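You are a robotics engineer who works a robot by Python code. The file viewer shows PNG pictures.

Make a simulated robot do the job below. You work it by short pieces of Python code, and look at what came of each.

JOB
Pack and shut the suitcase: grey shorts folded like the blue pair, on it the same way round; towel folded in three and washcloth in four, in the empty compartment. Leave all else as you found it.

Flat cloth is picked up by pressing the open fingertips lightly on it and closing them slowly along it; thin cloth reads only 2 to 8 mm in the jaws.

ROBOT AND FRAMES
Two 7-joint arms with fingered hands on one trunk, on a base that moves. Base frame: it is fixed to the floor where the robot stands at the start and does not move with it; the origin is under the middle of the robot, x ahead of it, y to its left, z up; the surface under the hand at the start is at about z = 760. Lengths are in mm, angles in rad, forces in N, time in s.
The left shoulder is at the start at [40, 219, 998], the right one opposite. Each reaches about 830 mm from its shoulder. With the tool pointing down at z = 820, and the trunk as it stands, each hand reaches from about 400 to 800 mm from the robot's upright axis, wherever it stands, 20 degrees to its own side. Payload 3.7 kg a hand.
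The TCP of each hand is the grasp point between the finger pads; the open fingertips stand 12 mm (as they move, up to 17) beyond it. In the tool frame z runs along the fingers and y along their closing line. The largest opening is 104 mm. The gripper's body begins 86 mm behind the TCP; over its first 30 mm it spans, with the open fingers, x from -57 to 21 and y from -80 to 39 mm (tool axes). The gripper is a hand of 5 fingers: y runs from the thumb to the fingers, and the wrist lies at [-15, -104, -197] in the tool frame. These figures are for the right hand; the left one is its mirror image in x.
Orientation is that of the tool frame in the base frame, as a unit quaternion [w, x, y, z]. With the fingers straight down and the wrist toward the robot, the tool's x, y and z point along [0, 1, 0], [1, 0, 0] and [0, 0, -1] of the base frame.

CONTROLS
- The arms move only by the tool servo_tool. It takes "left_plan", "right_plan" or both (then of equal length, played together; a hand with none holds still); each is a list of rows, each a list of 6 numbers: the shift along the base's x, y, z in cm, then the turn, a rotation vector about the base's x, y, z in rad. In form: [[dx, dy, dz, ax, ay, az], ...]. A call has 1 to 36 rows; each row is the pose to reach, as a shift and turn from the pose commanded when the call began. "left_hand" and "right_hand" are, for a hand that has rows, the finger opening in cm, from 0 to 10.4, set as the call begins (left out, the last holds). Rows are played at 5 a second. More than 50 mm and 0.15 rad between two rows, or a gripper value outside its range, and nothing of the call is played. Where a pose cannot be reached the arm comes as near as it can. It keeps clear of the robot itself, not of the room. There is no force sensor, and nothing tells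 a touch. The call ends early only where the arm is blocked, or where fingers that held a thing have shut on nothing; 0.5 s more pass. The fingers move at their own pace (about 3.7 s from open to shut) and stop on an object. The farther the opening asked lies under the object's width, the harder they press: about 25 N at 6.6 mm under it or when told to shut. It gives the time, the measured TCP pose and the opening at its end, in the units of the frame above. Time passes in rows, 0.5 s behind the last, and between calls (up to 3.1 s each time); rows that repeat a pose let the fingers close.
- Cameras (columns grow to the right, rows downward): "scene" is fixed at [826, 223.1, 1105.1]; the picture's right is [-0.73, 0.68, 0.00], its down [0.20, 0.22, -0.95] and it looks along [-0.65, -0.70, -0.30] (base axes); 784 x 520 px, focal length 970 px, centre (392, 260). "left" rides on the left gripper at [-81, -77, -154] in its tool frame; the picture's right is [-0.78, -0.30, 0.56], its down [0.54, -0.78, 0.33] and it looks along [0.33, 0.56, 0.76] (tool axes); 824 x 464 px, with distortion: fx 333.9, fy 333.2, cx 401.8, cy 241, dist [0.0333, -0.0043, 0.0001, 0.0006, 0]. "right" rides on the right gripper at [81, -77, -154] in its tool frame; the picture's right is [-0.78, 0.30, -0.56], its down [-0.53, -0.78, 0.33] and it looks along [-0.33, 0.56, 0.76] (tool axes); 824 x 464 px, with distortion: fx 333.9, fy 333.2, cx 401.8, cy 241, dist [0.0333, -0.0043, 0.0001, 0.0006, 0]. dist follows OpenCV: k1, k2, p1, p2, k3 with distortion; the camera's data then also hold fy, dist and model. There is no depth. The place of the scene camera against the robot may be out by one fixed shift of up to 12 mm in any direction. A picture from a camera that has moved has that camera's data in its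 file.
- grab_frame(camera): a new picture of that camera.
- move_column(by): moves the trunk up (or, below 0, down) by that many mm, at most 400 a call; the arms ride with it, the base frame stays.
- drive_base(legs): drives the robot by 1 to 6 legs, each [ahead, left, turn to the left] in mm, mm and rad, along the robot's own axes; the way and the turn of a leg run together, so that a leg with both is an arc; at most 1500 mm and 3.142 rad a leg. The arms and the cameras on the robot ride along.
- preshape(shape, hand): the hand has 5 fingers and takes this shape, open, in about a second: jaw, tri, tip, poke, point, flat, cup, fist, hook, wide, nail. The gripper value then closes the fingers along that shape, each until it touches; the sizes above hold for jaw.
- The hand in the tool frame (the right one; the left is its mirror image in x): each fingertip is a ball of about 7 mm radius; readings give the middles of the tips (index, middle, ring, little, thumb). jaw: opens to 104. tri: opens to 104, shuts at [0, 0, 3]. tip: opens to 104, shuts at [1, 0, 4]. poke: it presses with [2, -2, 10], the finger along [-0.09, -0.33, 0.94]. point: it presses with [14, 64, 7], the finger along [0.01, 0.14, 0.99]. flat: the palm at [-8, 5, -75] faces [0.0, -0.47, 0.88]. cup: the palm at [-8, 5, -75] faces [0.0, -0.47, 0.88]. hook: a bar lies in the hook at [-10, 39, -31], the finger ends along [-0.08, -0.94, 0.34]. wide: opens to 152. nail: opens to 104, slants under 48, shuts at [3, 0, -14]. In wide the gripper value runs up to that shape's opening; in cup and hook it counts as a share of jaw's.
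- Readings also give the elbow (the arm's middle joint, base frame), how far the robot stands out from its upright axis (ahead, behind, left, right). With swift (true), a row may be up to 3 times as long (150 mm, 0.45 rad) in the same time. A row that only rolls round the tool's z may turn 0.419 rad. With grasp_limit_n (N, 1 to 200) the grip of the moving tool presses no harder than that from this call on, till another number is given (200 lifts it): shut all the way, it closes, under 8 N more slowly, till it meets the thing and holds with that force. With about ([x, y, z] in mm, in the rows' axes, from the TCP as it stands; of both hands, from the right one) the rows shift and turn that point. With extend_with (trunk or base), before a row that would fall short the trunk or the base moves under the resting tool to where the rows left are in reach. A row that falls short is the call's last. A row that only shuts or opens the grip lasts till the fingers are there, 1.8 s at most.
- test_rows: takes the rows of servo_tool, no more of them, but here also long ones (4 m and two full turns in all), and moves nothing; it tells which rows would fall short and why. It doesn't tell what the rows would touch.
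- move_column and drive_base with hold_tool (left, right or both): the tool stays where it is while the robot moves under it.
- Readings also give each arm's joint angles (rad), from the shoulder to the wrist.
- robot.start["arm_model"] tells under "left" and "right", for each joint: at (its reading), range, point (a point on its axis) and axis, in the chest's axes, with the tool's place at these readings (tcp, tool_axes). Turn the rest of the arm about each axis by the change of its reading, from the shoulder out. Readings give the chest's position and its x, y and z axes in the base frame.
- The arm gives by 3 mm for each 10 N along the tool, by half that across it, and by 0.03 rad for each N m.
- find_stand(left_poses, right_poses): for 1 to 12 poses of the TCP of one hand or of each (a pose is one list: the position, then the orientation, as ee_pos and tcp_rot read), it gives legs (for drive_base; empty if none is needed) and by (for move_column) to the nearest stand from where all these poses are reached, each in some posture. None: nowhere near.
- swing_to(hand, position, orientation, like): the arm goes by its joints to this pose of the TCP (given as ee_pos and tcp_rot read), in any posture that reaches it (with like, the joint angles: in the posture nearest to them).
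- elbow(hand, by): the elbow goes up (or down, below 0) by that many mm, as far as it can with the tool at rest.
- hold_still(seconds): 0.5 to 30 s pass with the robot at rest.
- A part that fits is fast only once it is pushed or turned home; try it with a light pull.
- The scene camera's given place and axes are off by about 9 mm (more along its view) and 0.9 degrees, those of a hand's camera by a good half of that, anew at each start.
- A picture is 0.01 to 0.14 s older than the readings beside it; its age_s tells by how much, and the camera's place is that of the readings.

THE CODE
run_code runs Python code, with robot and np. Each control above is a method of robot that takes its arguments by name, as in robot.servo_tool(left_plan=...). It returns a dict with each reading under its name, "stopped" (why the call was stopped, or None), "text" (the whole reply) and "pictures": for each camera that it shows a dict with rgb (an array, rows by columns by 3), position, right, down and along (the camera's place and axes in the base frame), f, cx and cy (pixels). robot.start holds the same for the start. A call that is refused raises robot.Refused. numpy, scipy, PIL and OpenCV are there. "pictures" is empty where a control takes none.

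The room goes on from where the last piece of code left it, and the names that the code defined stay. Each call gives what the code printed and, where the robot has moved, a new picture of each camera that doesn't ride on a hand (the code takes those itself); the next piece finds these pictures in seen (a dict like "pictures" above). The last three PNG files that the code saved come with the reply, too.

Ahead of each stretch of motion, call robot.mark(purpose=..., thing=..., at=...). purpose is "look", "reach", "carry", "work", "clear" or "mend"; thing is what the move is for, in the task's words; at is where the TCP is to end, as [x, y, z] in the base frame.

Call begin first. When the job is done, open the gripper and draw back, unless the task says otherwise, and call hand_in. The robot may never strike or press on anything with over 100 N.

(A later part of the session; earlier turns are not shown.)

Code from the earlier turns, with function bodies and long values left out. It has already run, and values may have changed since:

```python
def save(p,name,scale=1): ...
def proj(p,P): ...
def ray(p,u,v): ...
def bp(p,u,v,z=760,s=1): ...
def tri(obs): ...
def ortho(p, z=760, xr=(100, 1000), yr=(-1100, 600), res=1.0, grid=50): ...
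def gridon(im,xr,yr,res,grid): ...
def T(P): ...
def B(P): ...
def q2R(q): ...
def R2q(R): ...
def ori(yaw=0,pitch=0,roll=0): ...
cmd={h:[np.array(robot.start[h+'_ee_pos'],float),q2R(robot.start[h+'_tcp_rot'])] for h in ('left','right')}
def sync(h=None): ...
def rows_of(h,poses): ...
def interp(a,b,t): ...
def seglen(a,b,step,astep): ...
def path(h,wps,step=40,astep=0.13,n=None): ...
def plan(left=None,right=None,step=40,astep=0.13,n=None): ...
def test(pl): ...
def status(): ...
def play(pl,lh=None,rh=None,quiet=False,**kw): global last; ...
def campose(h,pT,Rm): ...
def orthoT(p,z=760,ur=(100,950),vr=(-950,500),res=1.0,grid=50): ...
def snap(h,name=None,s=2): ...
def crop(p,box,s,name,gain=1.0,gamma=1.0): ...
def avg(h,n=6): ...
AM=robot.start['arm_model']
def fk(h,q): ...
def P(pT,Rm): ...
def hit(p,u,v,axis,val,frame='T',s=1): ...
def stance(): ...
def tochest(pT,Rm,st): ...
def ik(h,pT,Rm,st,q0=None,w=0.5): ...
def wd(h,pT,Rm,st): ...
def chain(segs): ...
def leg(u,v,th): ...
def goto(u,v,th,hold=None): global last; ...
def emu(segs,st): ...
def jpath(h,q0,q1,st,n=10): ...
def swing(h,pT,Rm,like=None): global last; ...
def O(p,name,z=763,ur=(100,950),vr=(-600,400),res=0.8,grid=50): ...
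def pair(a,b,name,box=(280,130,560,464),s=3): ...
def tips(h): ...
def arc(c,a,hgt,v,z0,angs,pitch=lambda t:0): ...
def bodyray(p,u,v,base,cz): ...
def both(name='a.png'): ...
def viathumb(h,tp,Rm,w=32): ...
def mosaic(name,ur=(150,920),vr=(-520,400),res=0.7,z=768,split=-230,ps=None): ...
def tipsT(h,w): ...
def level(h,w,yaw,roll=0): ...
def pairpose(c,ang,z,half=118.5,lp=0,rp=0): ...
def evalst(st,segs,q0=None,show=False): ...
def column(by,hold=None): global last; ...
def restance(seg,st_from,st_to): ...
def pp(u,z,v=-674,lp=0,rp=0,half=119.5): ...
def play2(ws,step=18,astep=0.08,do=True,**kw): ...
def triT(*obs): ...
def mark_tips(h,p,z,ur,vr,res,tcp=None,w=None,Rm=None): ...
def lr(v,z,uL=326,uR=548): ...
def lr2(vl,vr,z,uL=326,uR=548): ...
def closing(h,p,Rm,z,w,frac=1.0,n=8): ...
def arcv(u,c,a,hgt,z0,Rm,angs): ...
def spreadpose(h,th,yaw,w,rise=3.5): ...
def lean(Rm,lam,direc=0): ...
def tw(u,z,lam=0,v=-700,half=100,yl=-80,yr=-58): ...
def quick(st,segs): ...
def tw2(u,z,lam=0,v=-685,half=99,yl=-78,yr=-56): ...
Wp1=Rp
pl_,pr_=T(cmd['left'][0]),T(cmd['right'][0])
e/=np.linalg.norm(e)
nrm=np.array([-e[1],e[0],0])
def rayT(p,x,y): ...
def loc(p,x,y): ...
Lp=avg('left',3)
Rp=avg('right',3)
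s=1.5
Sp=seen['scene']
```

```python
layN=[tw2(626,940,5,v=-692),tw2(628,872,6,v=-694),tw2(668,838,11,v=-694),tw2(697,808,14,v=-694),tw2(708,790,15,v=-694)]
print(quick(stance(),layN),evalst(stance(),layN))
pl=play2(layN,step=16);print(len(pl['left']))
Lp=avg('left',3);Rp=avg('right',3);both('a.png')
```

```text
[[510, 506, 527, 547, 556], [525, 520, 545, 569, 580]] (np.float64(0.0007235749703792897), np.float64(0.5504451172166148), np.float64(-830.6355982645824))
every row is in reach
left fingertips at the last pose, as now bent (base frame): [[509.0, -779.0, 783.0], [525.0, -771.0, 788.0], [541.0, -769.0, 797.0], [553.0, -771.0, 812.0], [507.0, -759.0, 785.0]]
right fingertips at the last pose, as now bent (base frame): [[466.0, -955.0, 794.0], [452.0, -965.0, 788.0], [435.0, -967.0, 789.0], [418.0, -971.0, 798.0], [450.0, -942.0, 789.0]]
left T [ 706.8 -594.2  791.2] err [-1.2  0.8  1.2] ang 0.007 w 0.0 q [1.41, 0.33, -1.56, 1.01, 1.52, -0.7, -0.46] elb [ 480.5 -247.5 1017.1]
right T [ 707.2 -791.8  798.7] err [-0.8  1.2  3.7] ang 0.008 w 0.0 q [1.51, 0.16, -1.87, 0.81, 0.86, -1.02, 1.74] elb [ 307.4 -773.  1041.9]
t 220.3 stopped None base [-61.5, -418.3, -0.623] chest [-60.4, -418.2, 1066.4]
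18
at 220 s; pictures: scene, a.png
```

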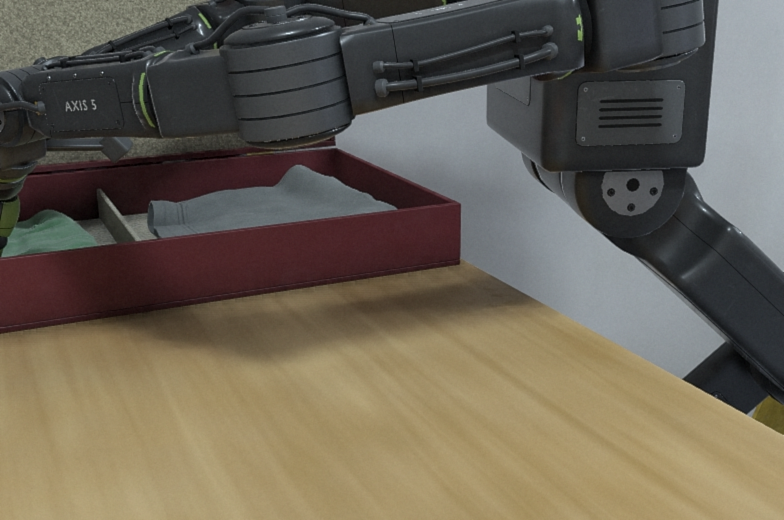

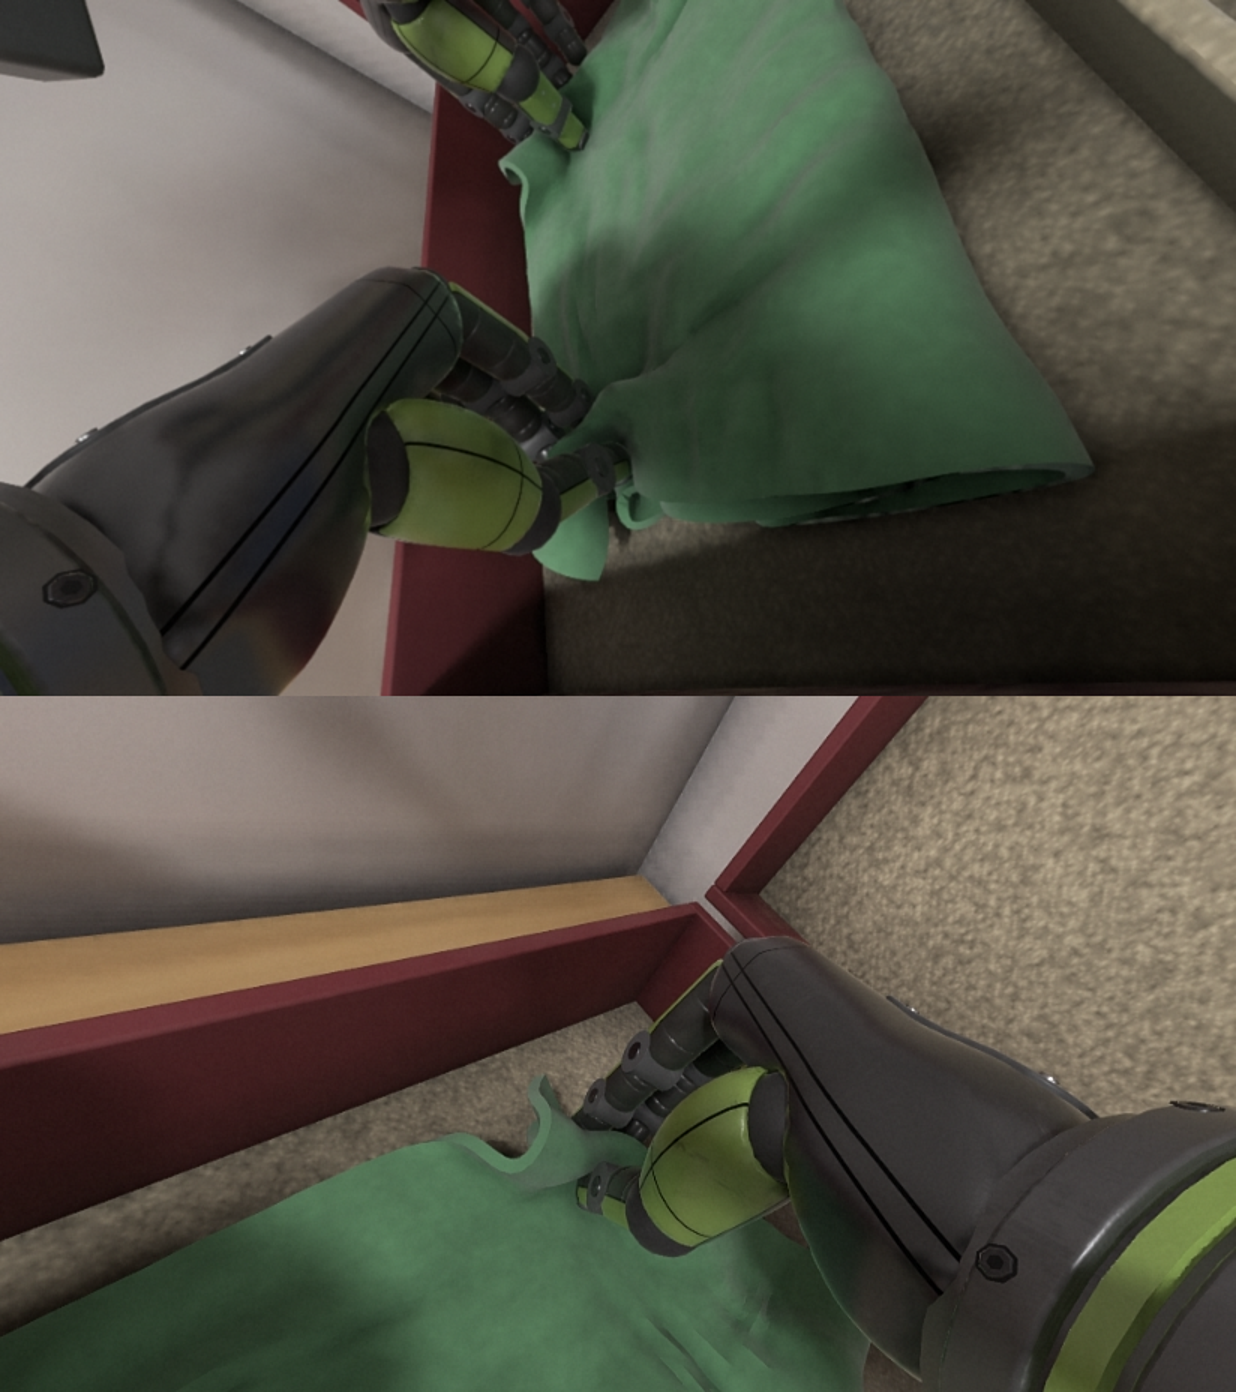

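```python
robot.mark(purpose='clear',thing='towel',at=B([640,-790,960]).tolist())
hold={h:[(cmd[h][0].copy(),cmd[h][1])]*7 for h in('left','right')}
up=plan(left=[w['left'] for w in [tw2(706,815,15,v=-694),tw2(690,870,12,v=-692,half=103),tw2(650,950,8,v=-680,half=108)]],right=[w['right'] for w in [tw2(706,815,15,v=-694),tw2(690,870,12,v=-692,half=103),tw2(650,950,8,v=-680,half=108)]],step=22)
pl={h:hold[h]+up[h] for h in hold}
r=test(pl)
if 'every row is in reach' in r['text']: play(pl,lh=48,rh=48)
Lp=avg('left',3);Rp=avg('right',3);both('a.png')
mosaic('m.png',ur=(480,840),vr=(-940,-460),res=0.4,z=780,split=-790)
```

```text
every row is in reach
left fingertips at the last pose, as now bent (base frame): [[459.0, -740.0, 944.0], [477.0, -732.0, 946.0], [493.0, -731.0, 954.0], [506.0, -734.0, 968.0], [457.0, -722.0, 946.0]]
right fingertips at the last pose, as now bent (base frame): [[412.0, -935.0, 953.0], [396.0, -943.0, 948.0], [380.0, -946.0, 951.0], [364.0, -950.0, 962.0], [395.0, -920.0, 951.0]]
left T [ 648.7 -572.4  949.7] err [-1.3 -0.4 -0.3] ang 0.004 w 48.7 q [1.69, 0.48, -1.5, 1.31, 1.66, -1.01, -0.23] elb [ 483.  -202.1 1100.1]
right T [ 649.  -786.9  955.7] err [-1.   1.1  0.7] ang 0.004 w 45.5 q [1.82, 0.33, -1.77, 1.15, 1.09, -1.38, 1.55] elb [ 274.  -815.9 1136.1]
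t 225.3 stopped None base [-61.5, -418.3, -0.623] chest [-59.3, -419.4, 1063.6]
at 225 s; pictures: scene, a.png, m.png
```

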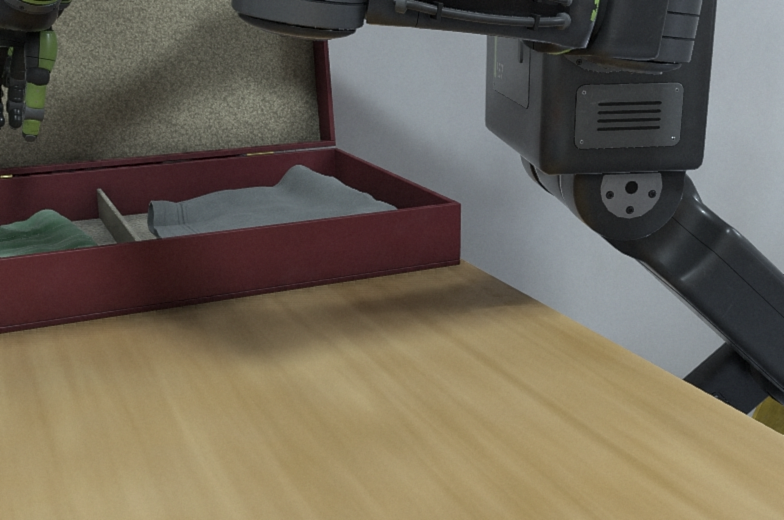

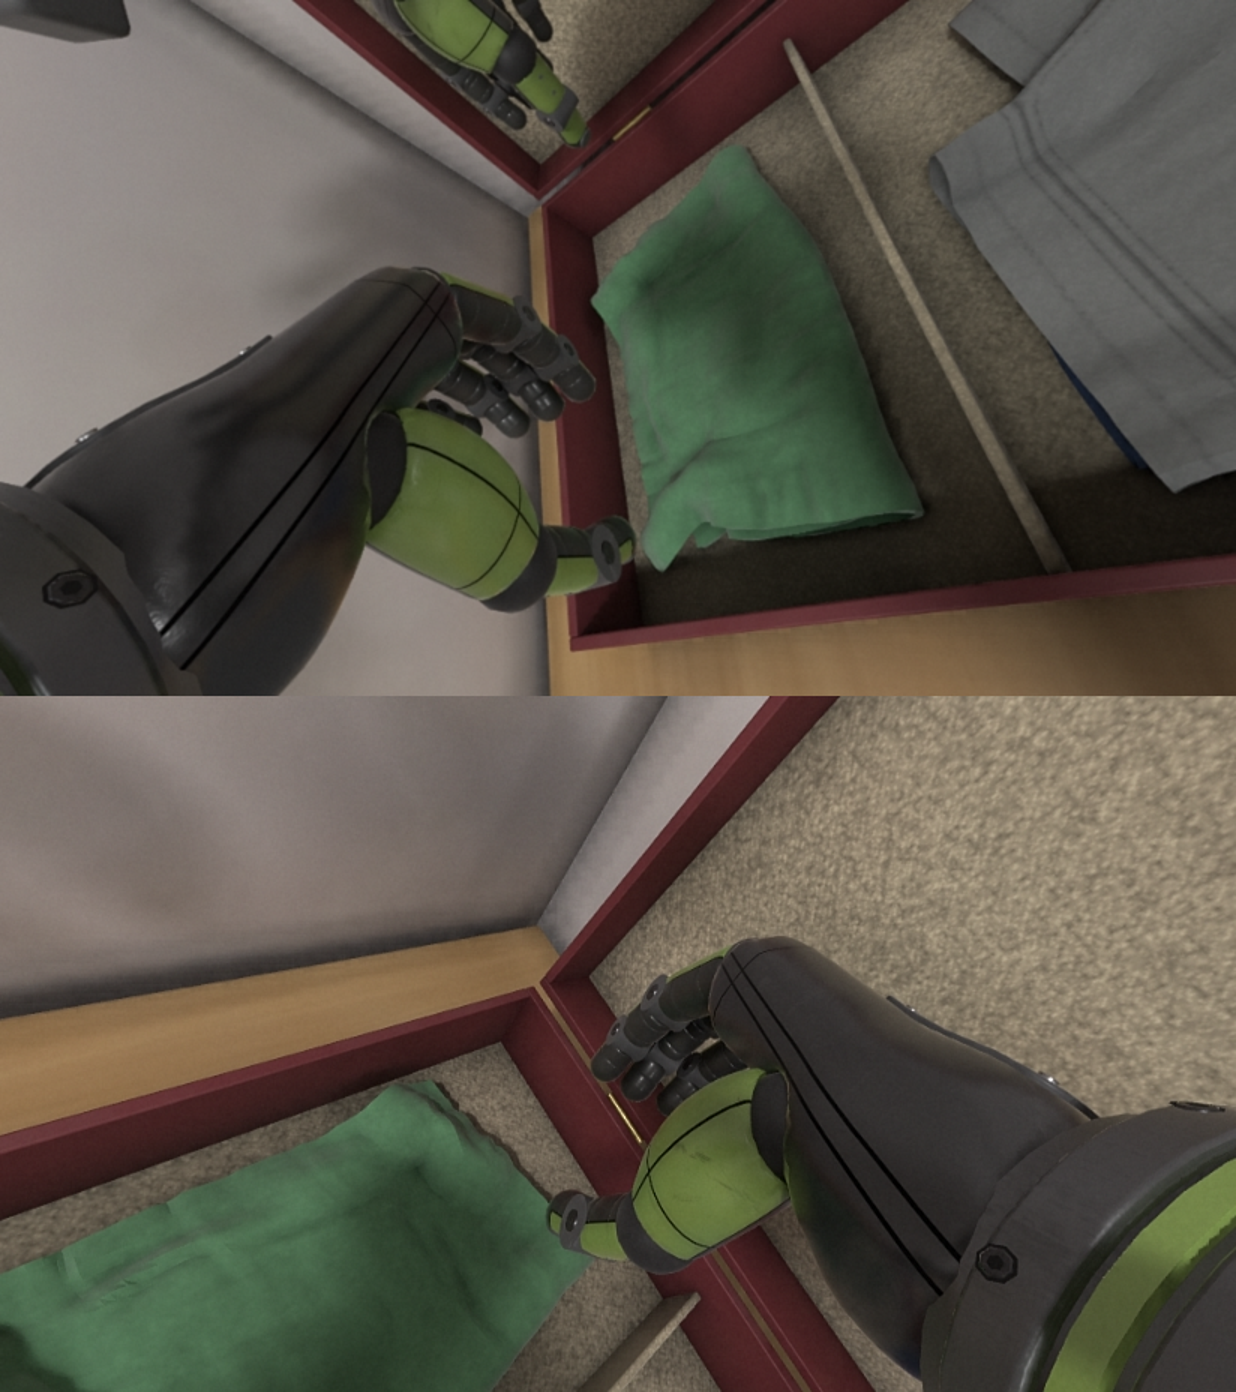

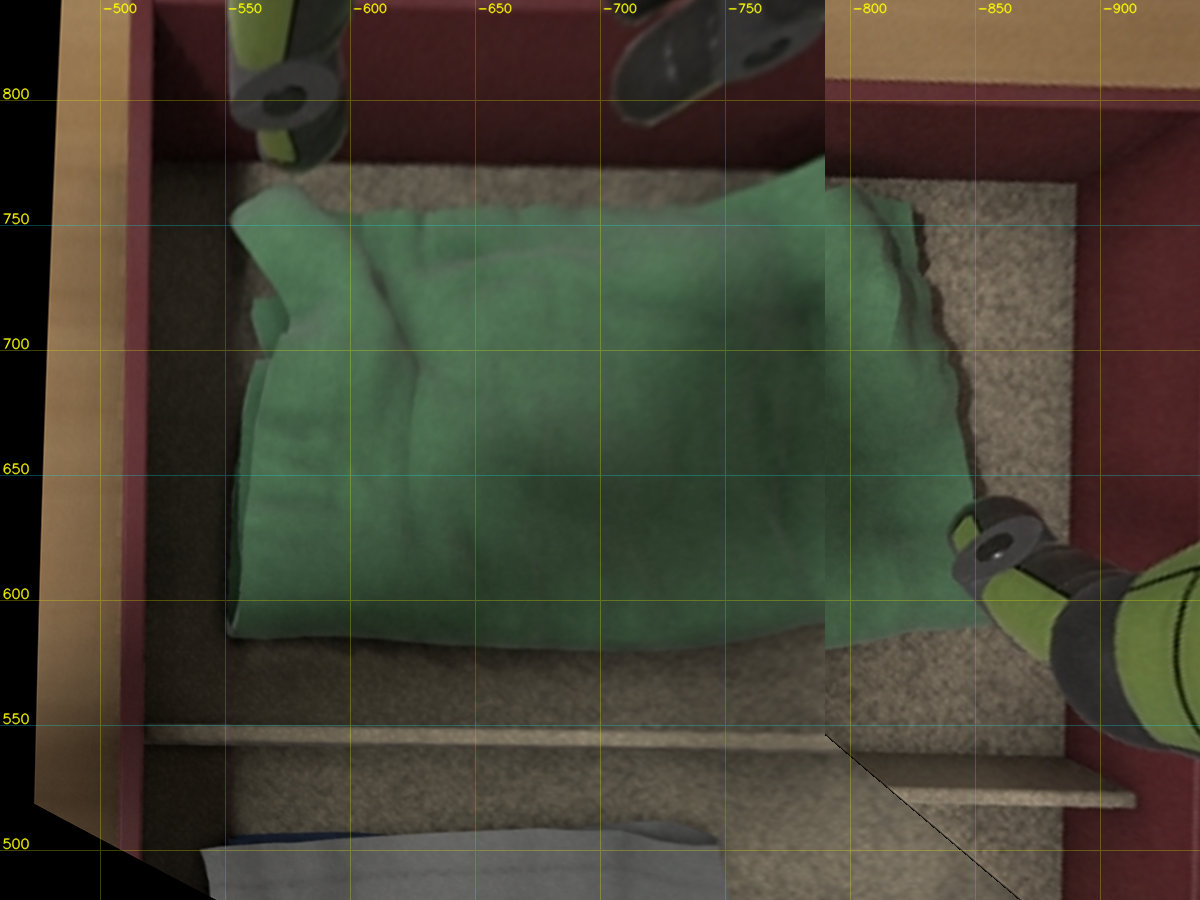

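```python
Lp=avg('left',8);Rp=avg('right',8)
crop(Lp,(380,80,640,400),4,'a.png',1.6);crop(Rp,(0,230,420,464),3,'b.png',1.5)
Sp=avg('scene',6);crop(Sp,(0,170,200,280),6,'s.png',1.4)
```

```text
at 225 s; pictures: a.png, b.png, s.png
```

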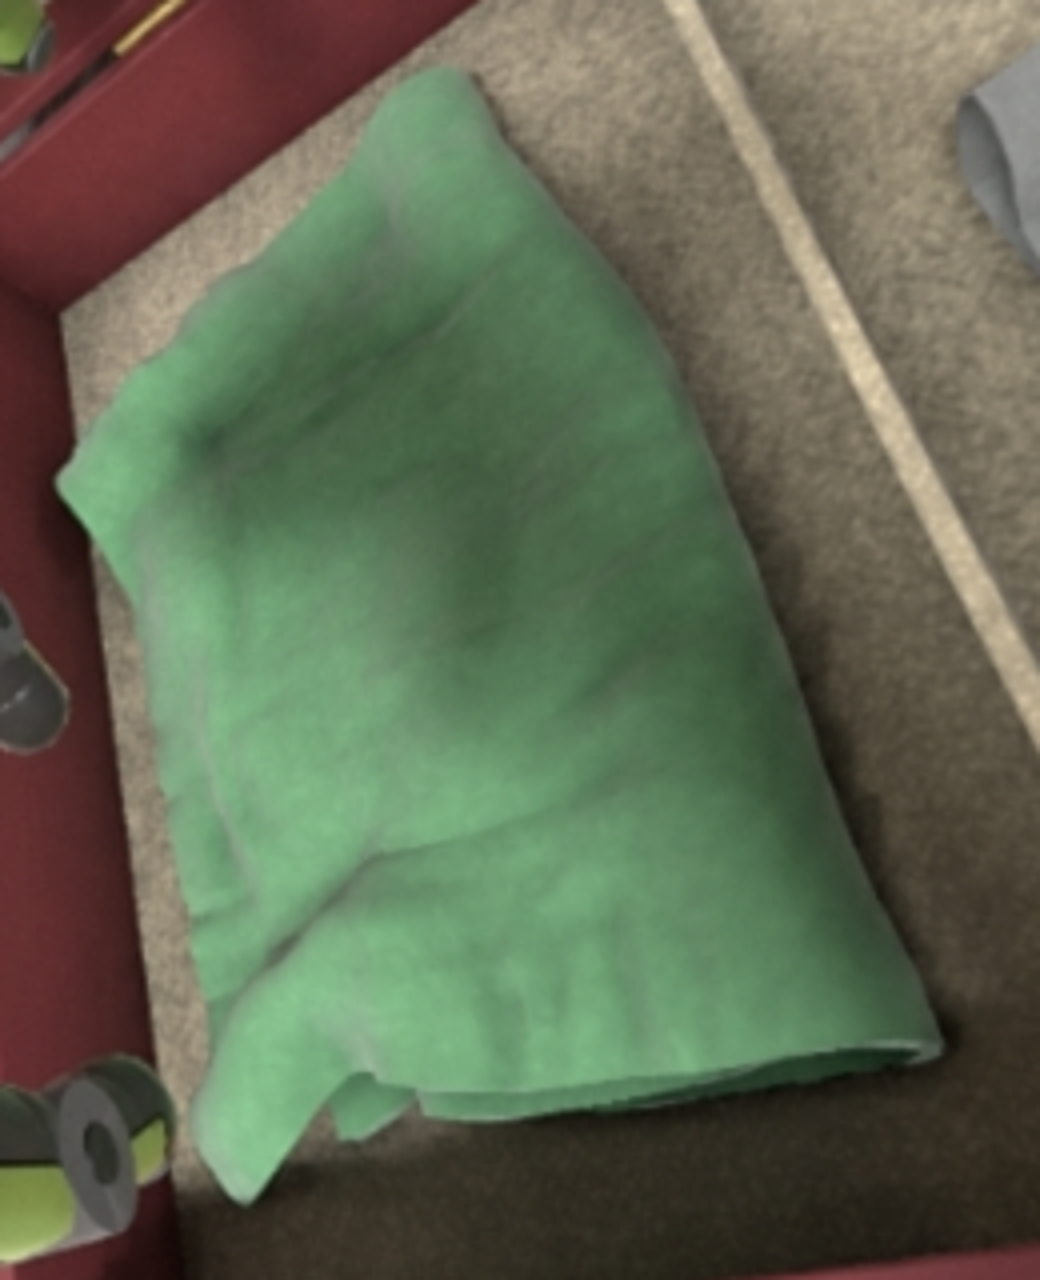

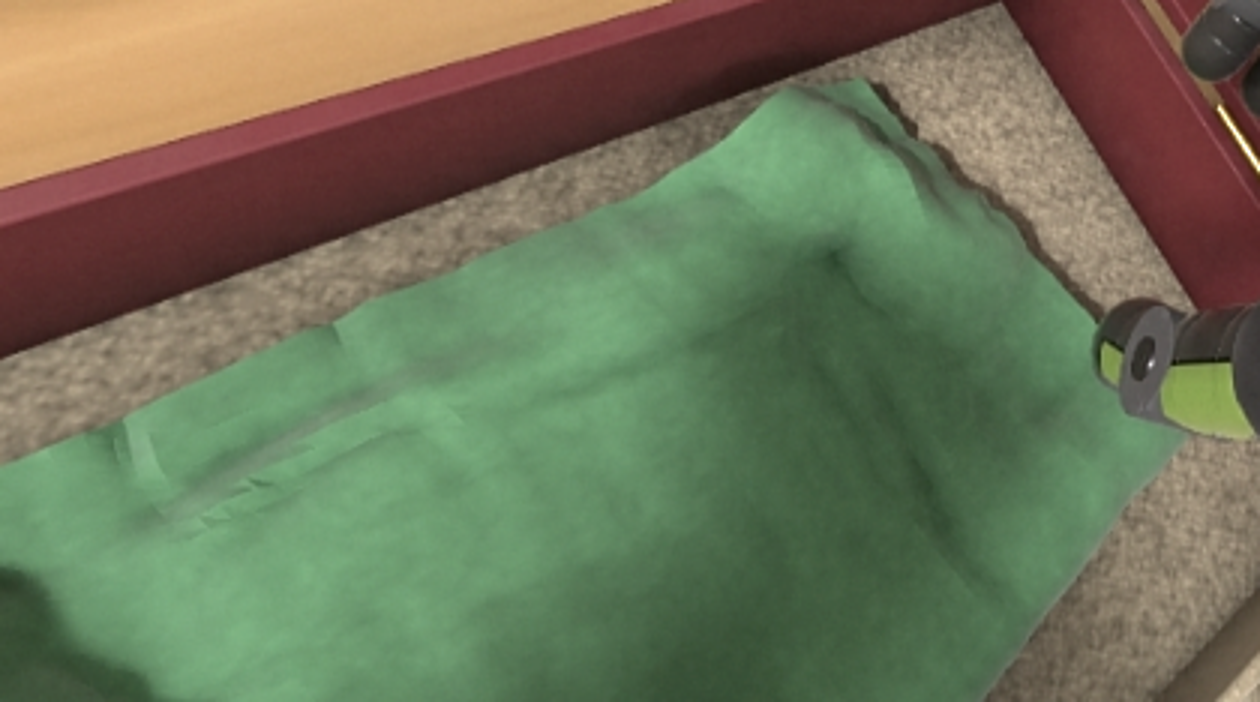

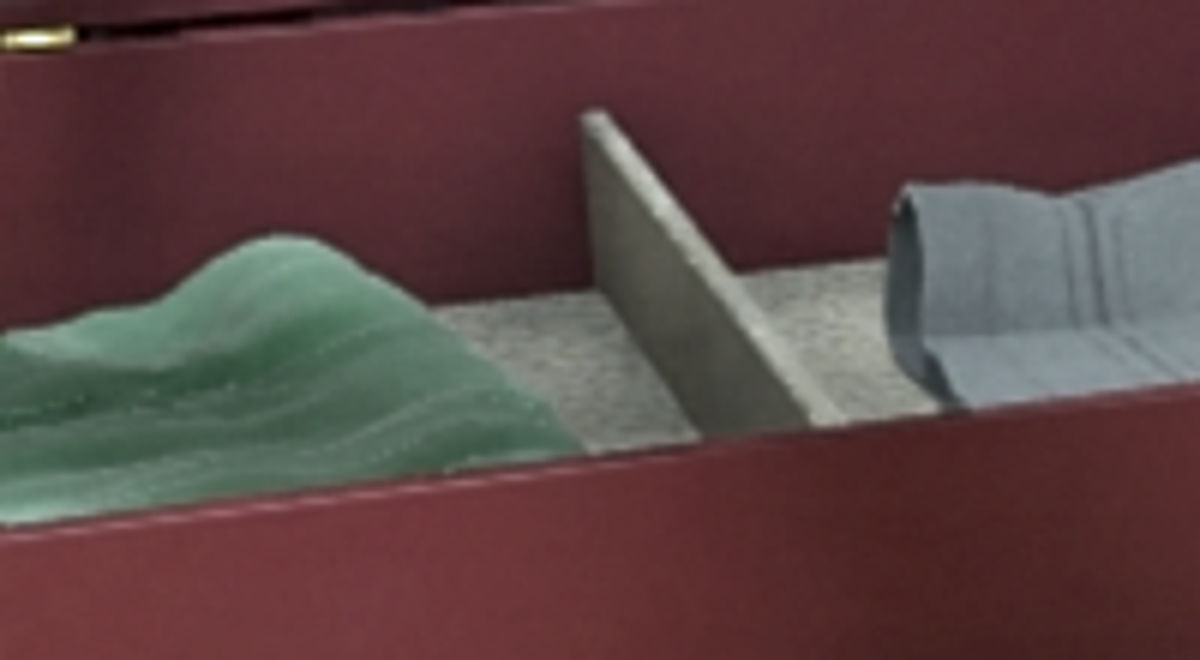

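```python
crop(Wp1,(140,120,370,280),6,'a.png',1.0)
O(Wp1,'b.png',z=770,ur=(540,860),vr=(70,380),res=0.3)
print(T(Wp1['position']))
```

```text
[ 447.1  133.  1182.4]
at 225 s; pictures: a.png, b.png
```

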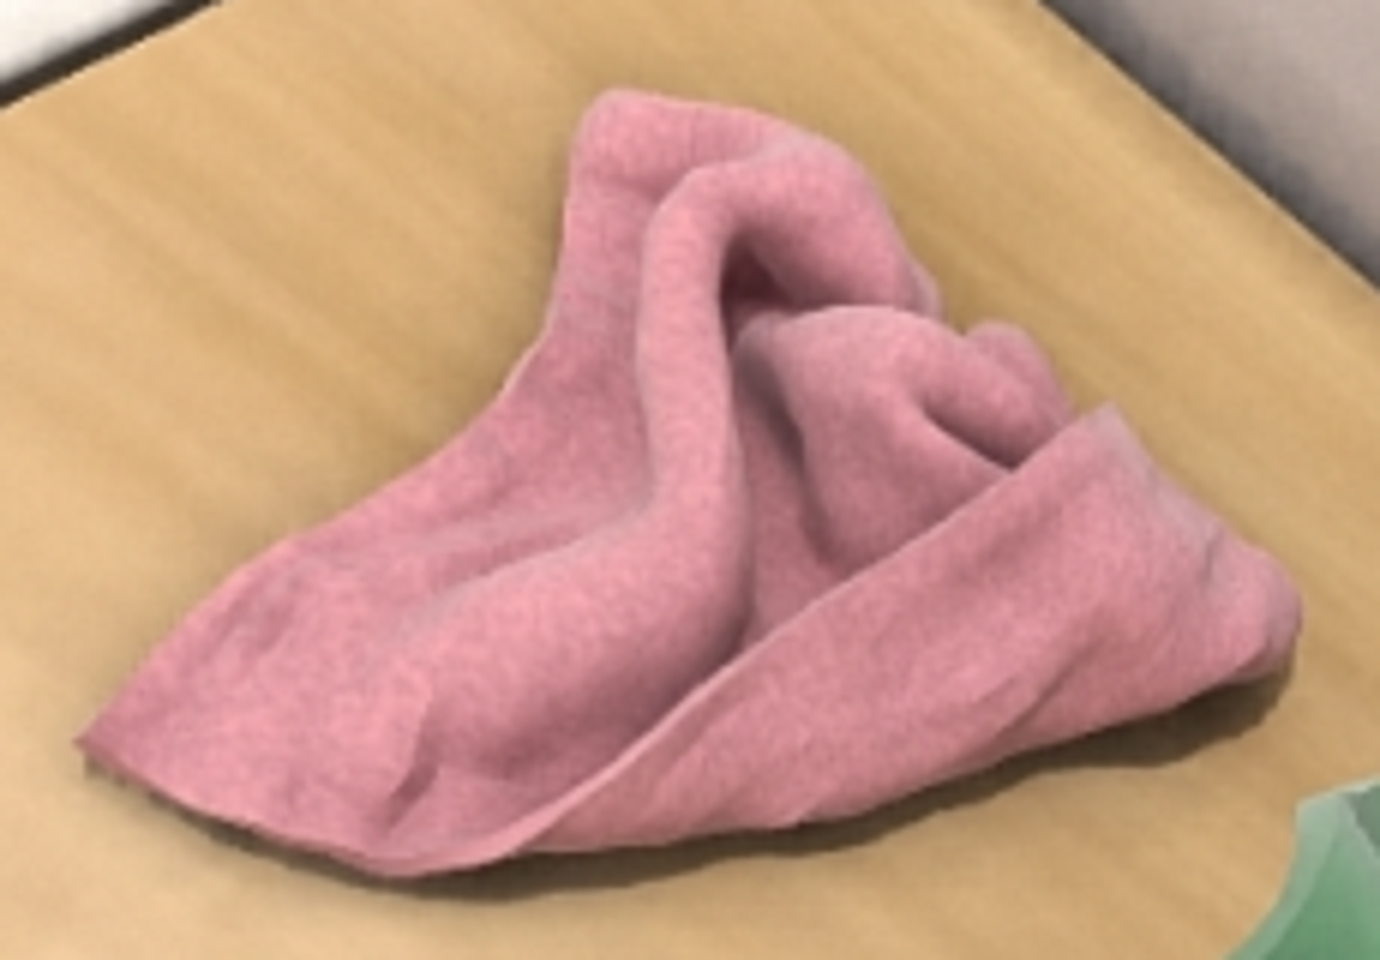

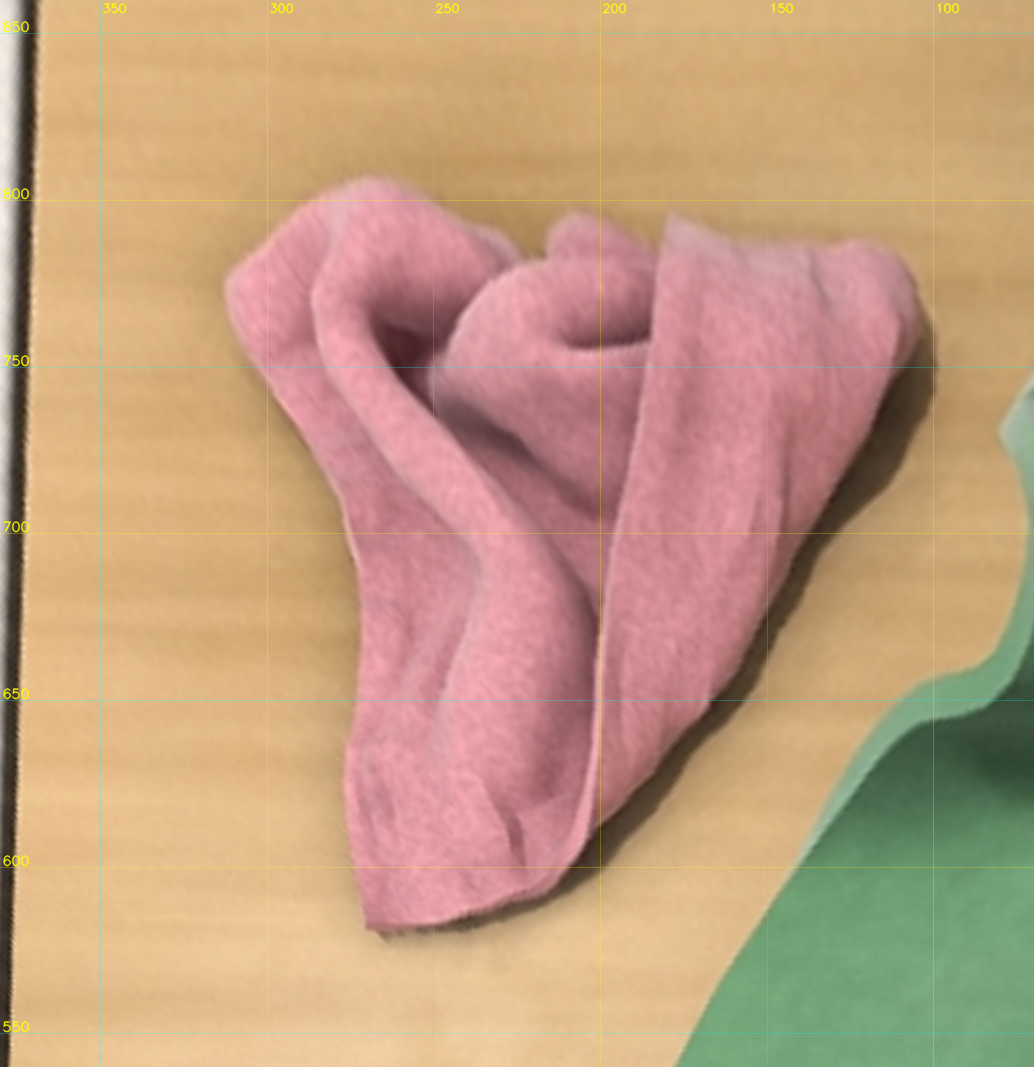

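```python
stW=(25,-140,0,1064)
segs=[dict(left=([560,200,900],ori(0,8))),dict(left=([615,250,768],ori(0,1))),dict(left=([520,60,1150],ori(0,30))),dict(left=([560,-20,900],ori(0,1))),dict(left=([380,-20,775],ori(0,1)))]
evalst(stW,segs,show=True);emu(segs,stW)
segs=[dict(right=([480,-280,950],ori(0,8))),dict(right=([560,-270,900],ori(0,1))),dict(right=([380,-270,775],ori(0,1)))]
evalst(stW,segs,show=True);emu(segs,stW)
print(AM['left']['range'])
print(leg(*stW[:3]))
```

```text
left [1.56, 1.25, -1.5, 1.9, 1.06, -1.02, 0.78] e 0.0 elb [ 184.1  375.6 1063.2] wd 390
left [1.35, 1.06, -1.57, 1.41, 1.17, -0.76, 0.53] e 0.0 elb [ 232.7  348.1 1025.8] wd 491
left [1.98, 0.95, -1.28, 2.11, 1.03, -1.5, 1.11] e 0.0 elb [ 245.   328.7 1148.7] wd 337
left [1.6, 0.66, -1.51, 1.85, 1.0, -1.4, 1.23] e 0.0 elb [ 327.2  259.6 1073.3] wd 399
left [1.28, 0.77, -1.71, 2.46, 0.52, -1.62, 1.71] e 0.0 elb [295.5 286.8 991.2] wd 244
(25, -140, 0, 1064) ['every row is in reach']
right [1.95, 0.84, -1.74, 2.25, 1.05, -1.39, 1.49] e 0.0 elb [ 276.8 -579.1 1145.9] wd 300
right [1.81, 0.69, -1.78, 1.87, 1.1, -1.23, 1.3] e 0.0 elb [ 315.2 -543.2 1122.9] wd 397
right [1.49, 0.79, -1.94, 2.47, 0.54, -1.5, 1.83] e 0.0 elb [ 299.9 -568.8 1040.1] wd 240
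(25, -140, 0, 1064) ['every row is in reach']
[[-1.15192, 2.96706], [-0.40143, 2.56563], [-2.56563, 2.56563], [0.03491, 2.51327], [-2.86234, 2.86234], [-2.00713, 2.00713], [-3.00197, 3.00197]]
[-79.30165323904879, 270.76739004588103, 0.34200199042891294]
at 225 s; pictures: scene
```

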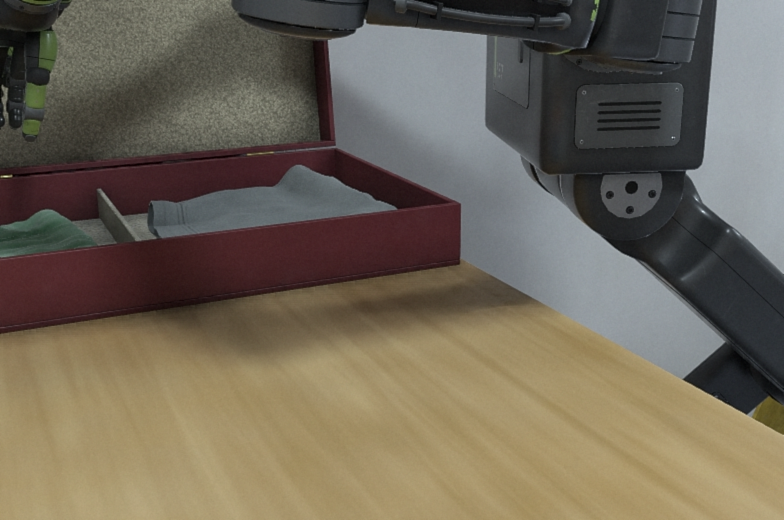

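```python
robot.mark(purpose='reach',thing='washcloth',at=B([615,250,770]).tolist())
goto(-20,-130,0)
RlW=ori(0,1)
pl=plan(left=[([600,120,930],ori(-25,6)),([605,245,880],ori(0,4))],right=[([560,-130,940],ori(20,10))],step=35,astep=0.12)
r=test(pl);print(len(pl['left']))
if 'every row is in reach' in r['text']: play(pl,lh=44,rh=44)
Lp=avg('left',5);Rp=avg('right',5);both('a.png')
O(Lp,'b.png',z=765,ur=(540,860),vr=(70,380),res=0.3)
```

```text
stance [ -20.9 -134.1   -0.3 1063.4] hands moved {'left': array([-60.8, 487.3,  -0.2]), 'right': array([ 10.5, 500.8,   0.5])} None
left T [589.2 -84.7 949.8] err [0. 0. 0.] ang 0.000 w 48.7 q [1.69, 0.48, -1.5, 1.31, 1.66, -1.01, -0.23] elb [ 309.9  210.2 1100. ]
right T [ 660.5 -287.2  955.5] err [0. 0. 0.] ang 0.000 w 45.8 q [1.82, 0.32, -1.77, 1.14, 1.09, -1.39, 1.55] elb [ 314.9 -435.9 1136. ]
t 227.9 stopped None base [-57.3, -123.0, -0.287] chest [-54.3, -123.6, 1063.4]
every row is in reach
left fingertips at the last pose, as now bent (base frame): [[678.0, 53.0, 878.0], [683.0, 69.0, 878.0], [687.0, 86.0, 882.0], [692.0, 100.0, 894.0], [619.0, 76.0, 875.0]]
right fingertips at the last pose, as now bent (base frame): [[533.0, -273.0, 941.0], [534.0, -290.0, 941.0], [535.0, -307.0, 945.0], [535.0, -322.0, 958.0], [472.0, -283.0, 932.0]]
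10
left T [604.9 245.2 879.9] err [-0.1  0.2 -0.1] ang 0.003 w 44.7 q [1.57, 1.03, -1.56, 1.38, 1.26, -0.92, 0.47] elb [ 204.7  344.2 1069.9]
right T [ 560.  -129.5  940.4] err [-0.   0.5  0.4] ang 0.005 w 44.1 q [1.8, 0.39, -1.71, 1.62, 1.07, -1.02, 1.08] elb [ 309.8 -456.8 1134.1]
t 231.2 stopped None base [-57.3, -123.0, -0.287] chest [-54.6, -122.1, 1069.2]
at 231 s; pictures: scene, a.png, b.png
```

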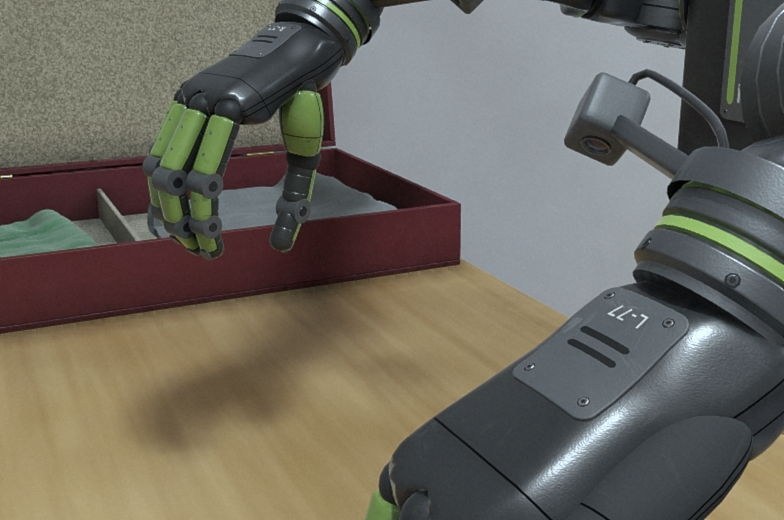

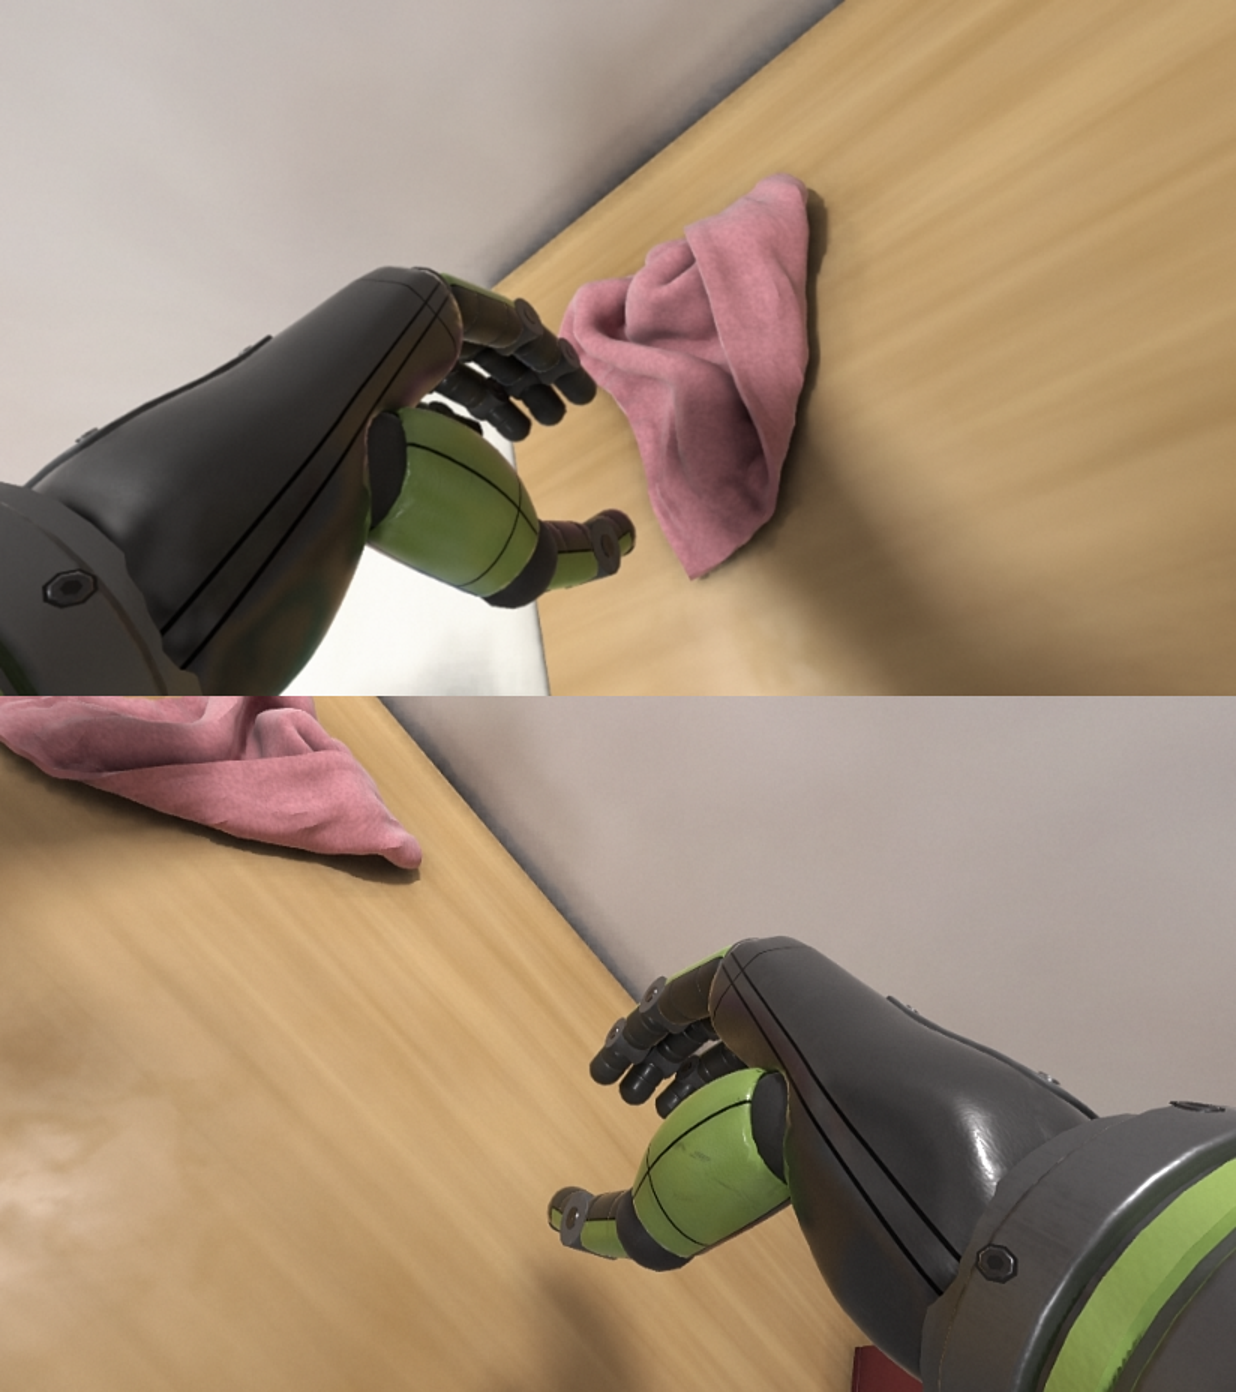

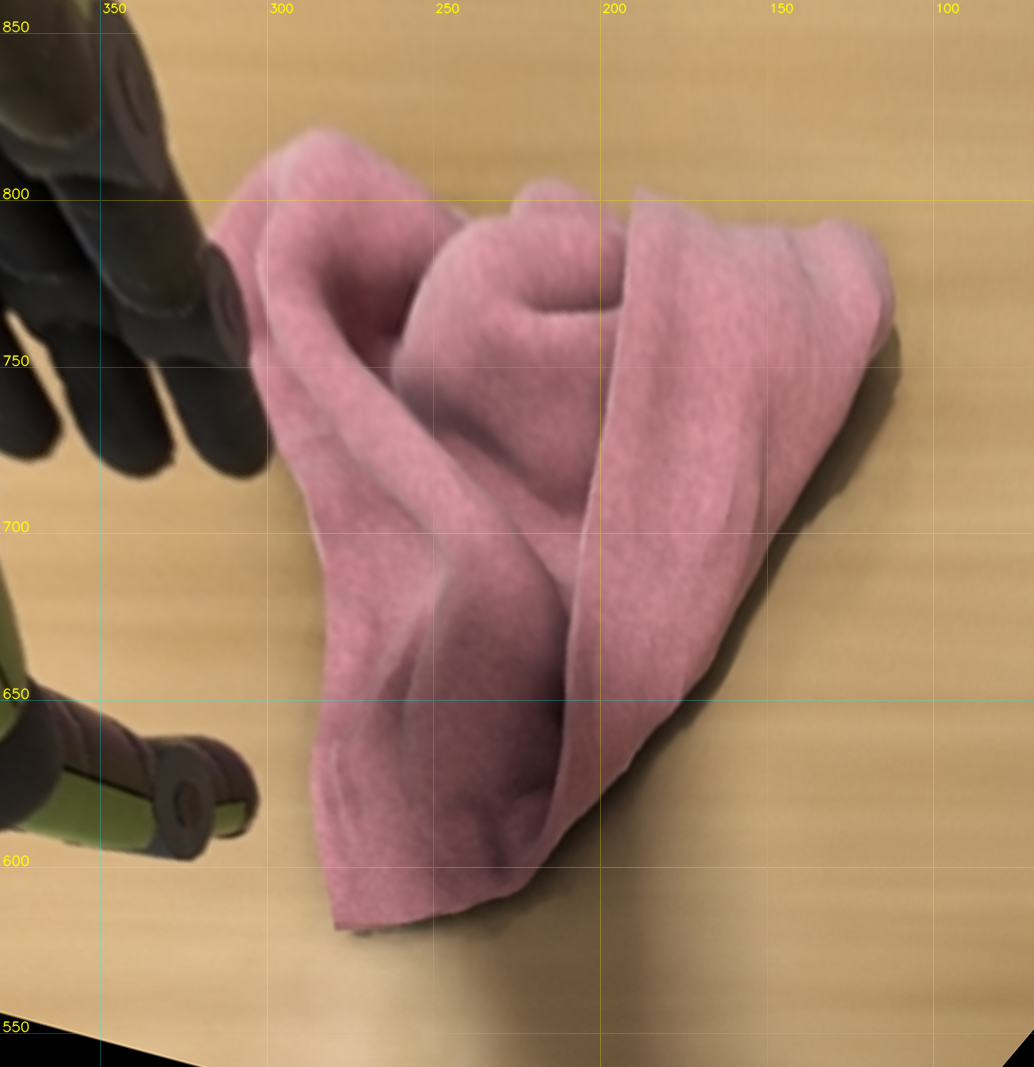

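```python
Lp=avg('left',10);Rp=avg('right',10)
crop(Lp,(360,100,560,400),5,'a.png',1.1);crop(Rp,(0,0,300,140),5,'b.png',1.1)
print(triT((Lp,686/1.5,227/1.5),(Rp,350/1.5,(752-696)/1.5)))
print(triT((Lp,690/1.5,579/1.5),(Wp1,231/1.5,(1061-696)/1.5)))
```

```text
(array([754.1, 182.9, 812.8]), [array([-1.6, -2.8]), array([-2.1,  1.4])])
(array([565.9, 251.8, 825. ]), [array([2.3, 1.4]), array([ 0.1, -1.6])])
at 231 s; pictures: a.png, b.png
```

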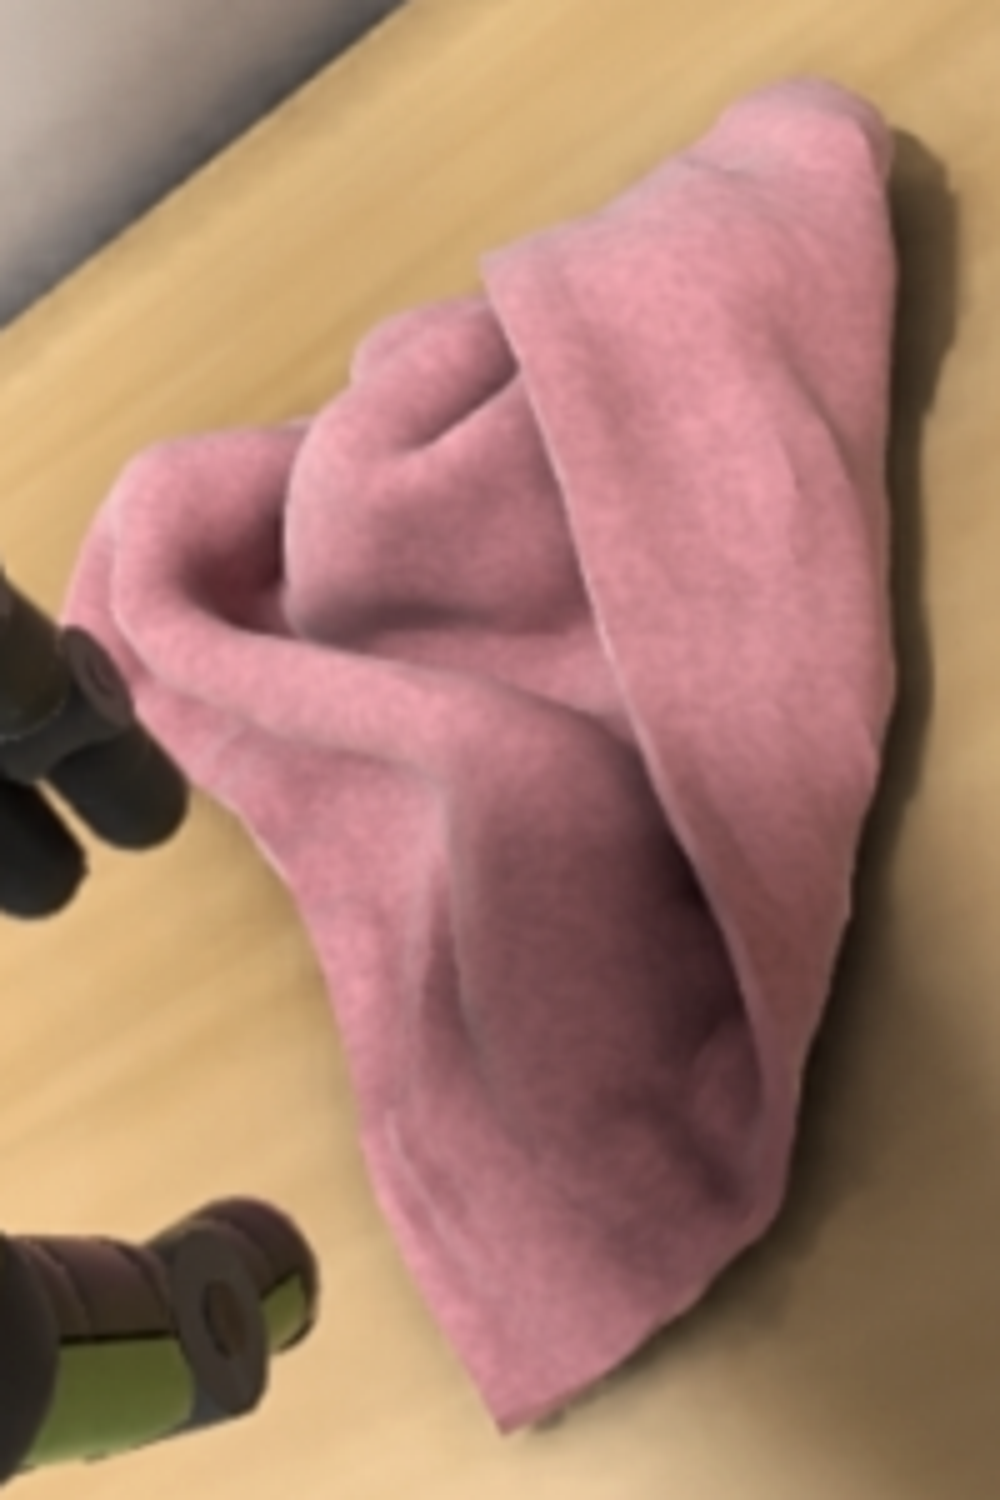

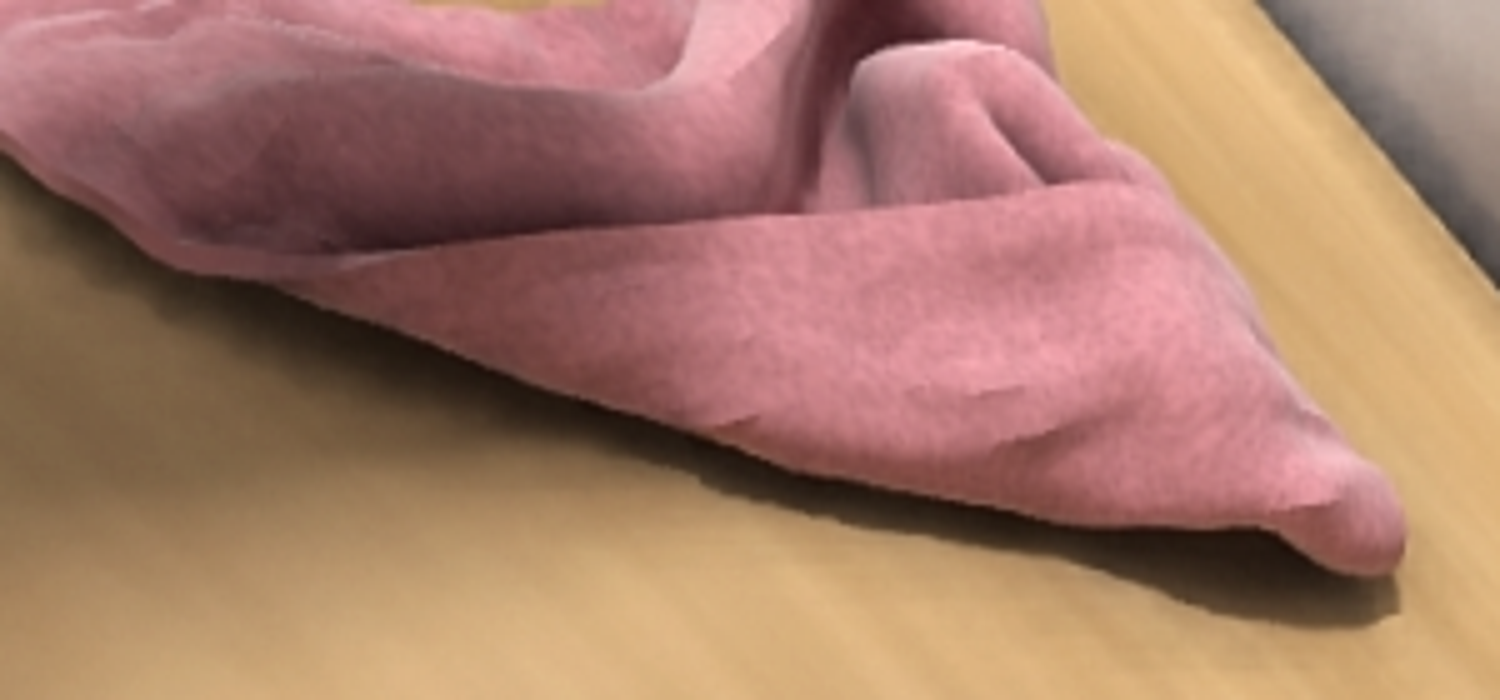

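```python
RlW,dep=level('left',44,0);print(dep)
robot.mark(purpose='reach',thing='washcloth',at=B([621,264,768]).tolist())
pl=plan(left=[([618,262,805],RlW),([621,264,780],RlW)],step=28)
pl['left']+=[(B([621,264,772]),RlW),(B([621,264,767.5]),RlW)]
play(pl)
Lp=avg('left',3);save(Lp,'a.png',1.5)
```

```text
3.5161343160127365
left T [621.4 263.9 770.8] err [ 0.4 -0.1  3.3] ang 0.005 w 44.9 q [1.38, 0.92, -1.59, 1.13, 1.33, -0.72, 0.34] elb [ 227.4  322.8 1029. ]
right T [ 559.6 -129.8  940.8] err [-0.4  0.2  0.8] ang 0.005 w 44.1 q [1.79, 0.39, -1.71, 1.62, 1.07, -1.02, 1.08] elb [ 310.8 -456.5 1134. ]
t 232.9 stopped None base [-57.3, -123.0, -0.287] chest [-55.5, -122.3, 1069.5]
at 233 s; pictures: scene, a.png
```

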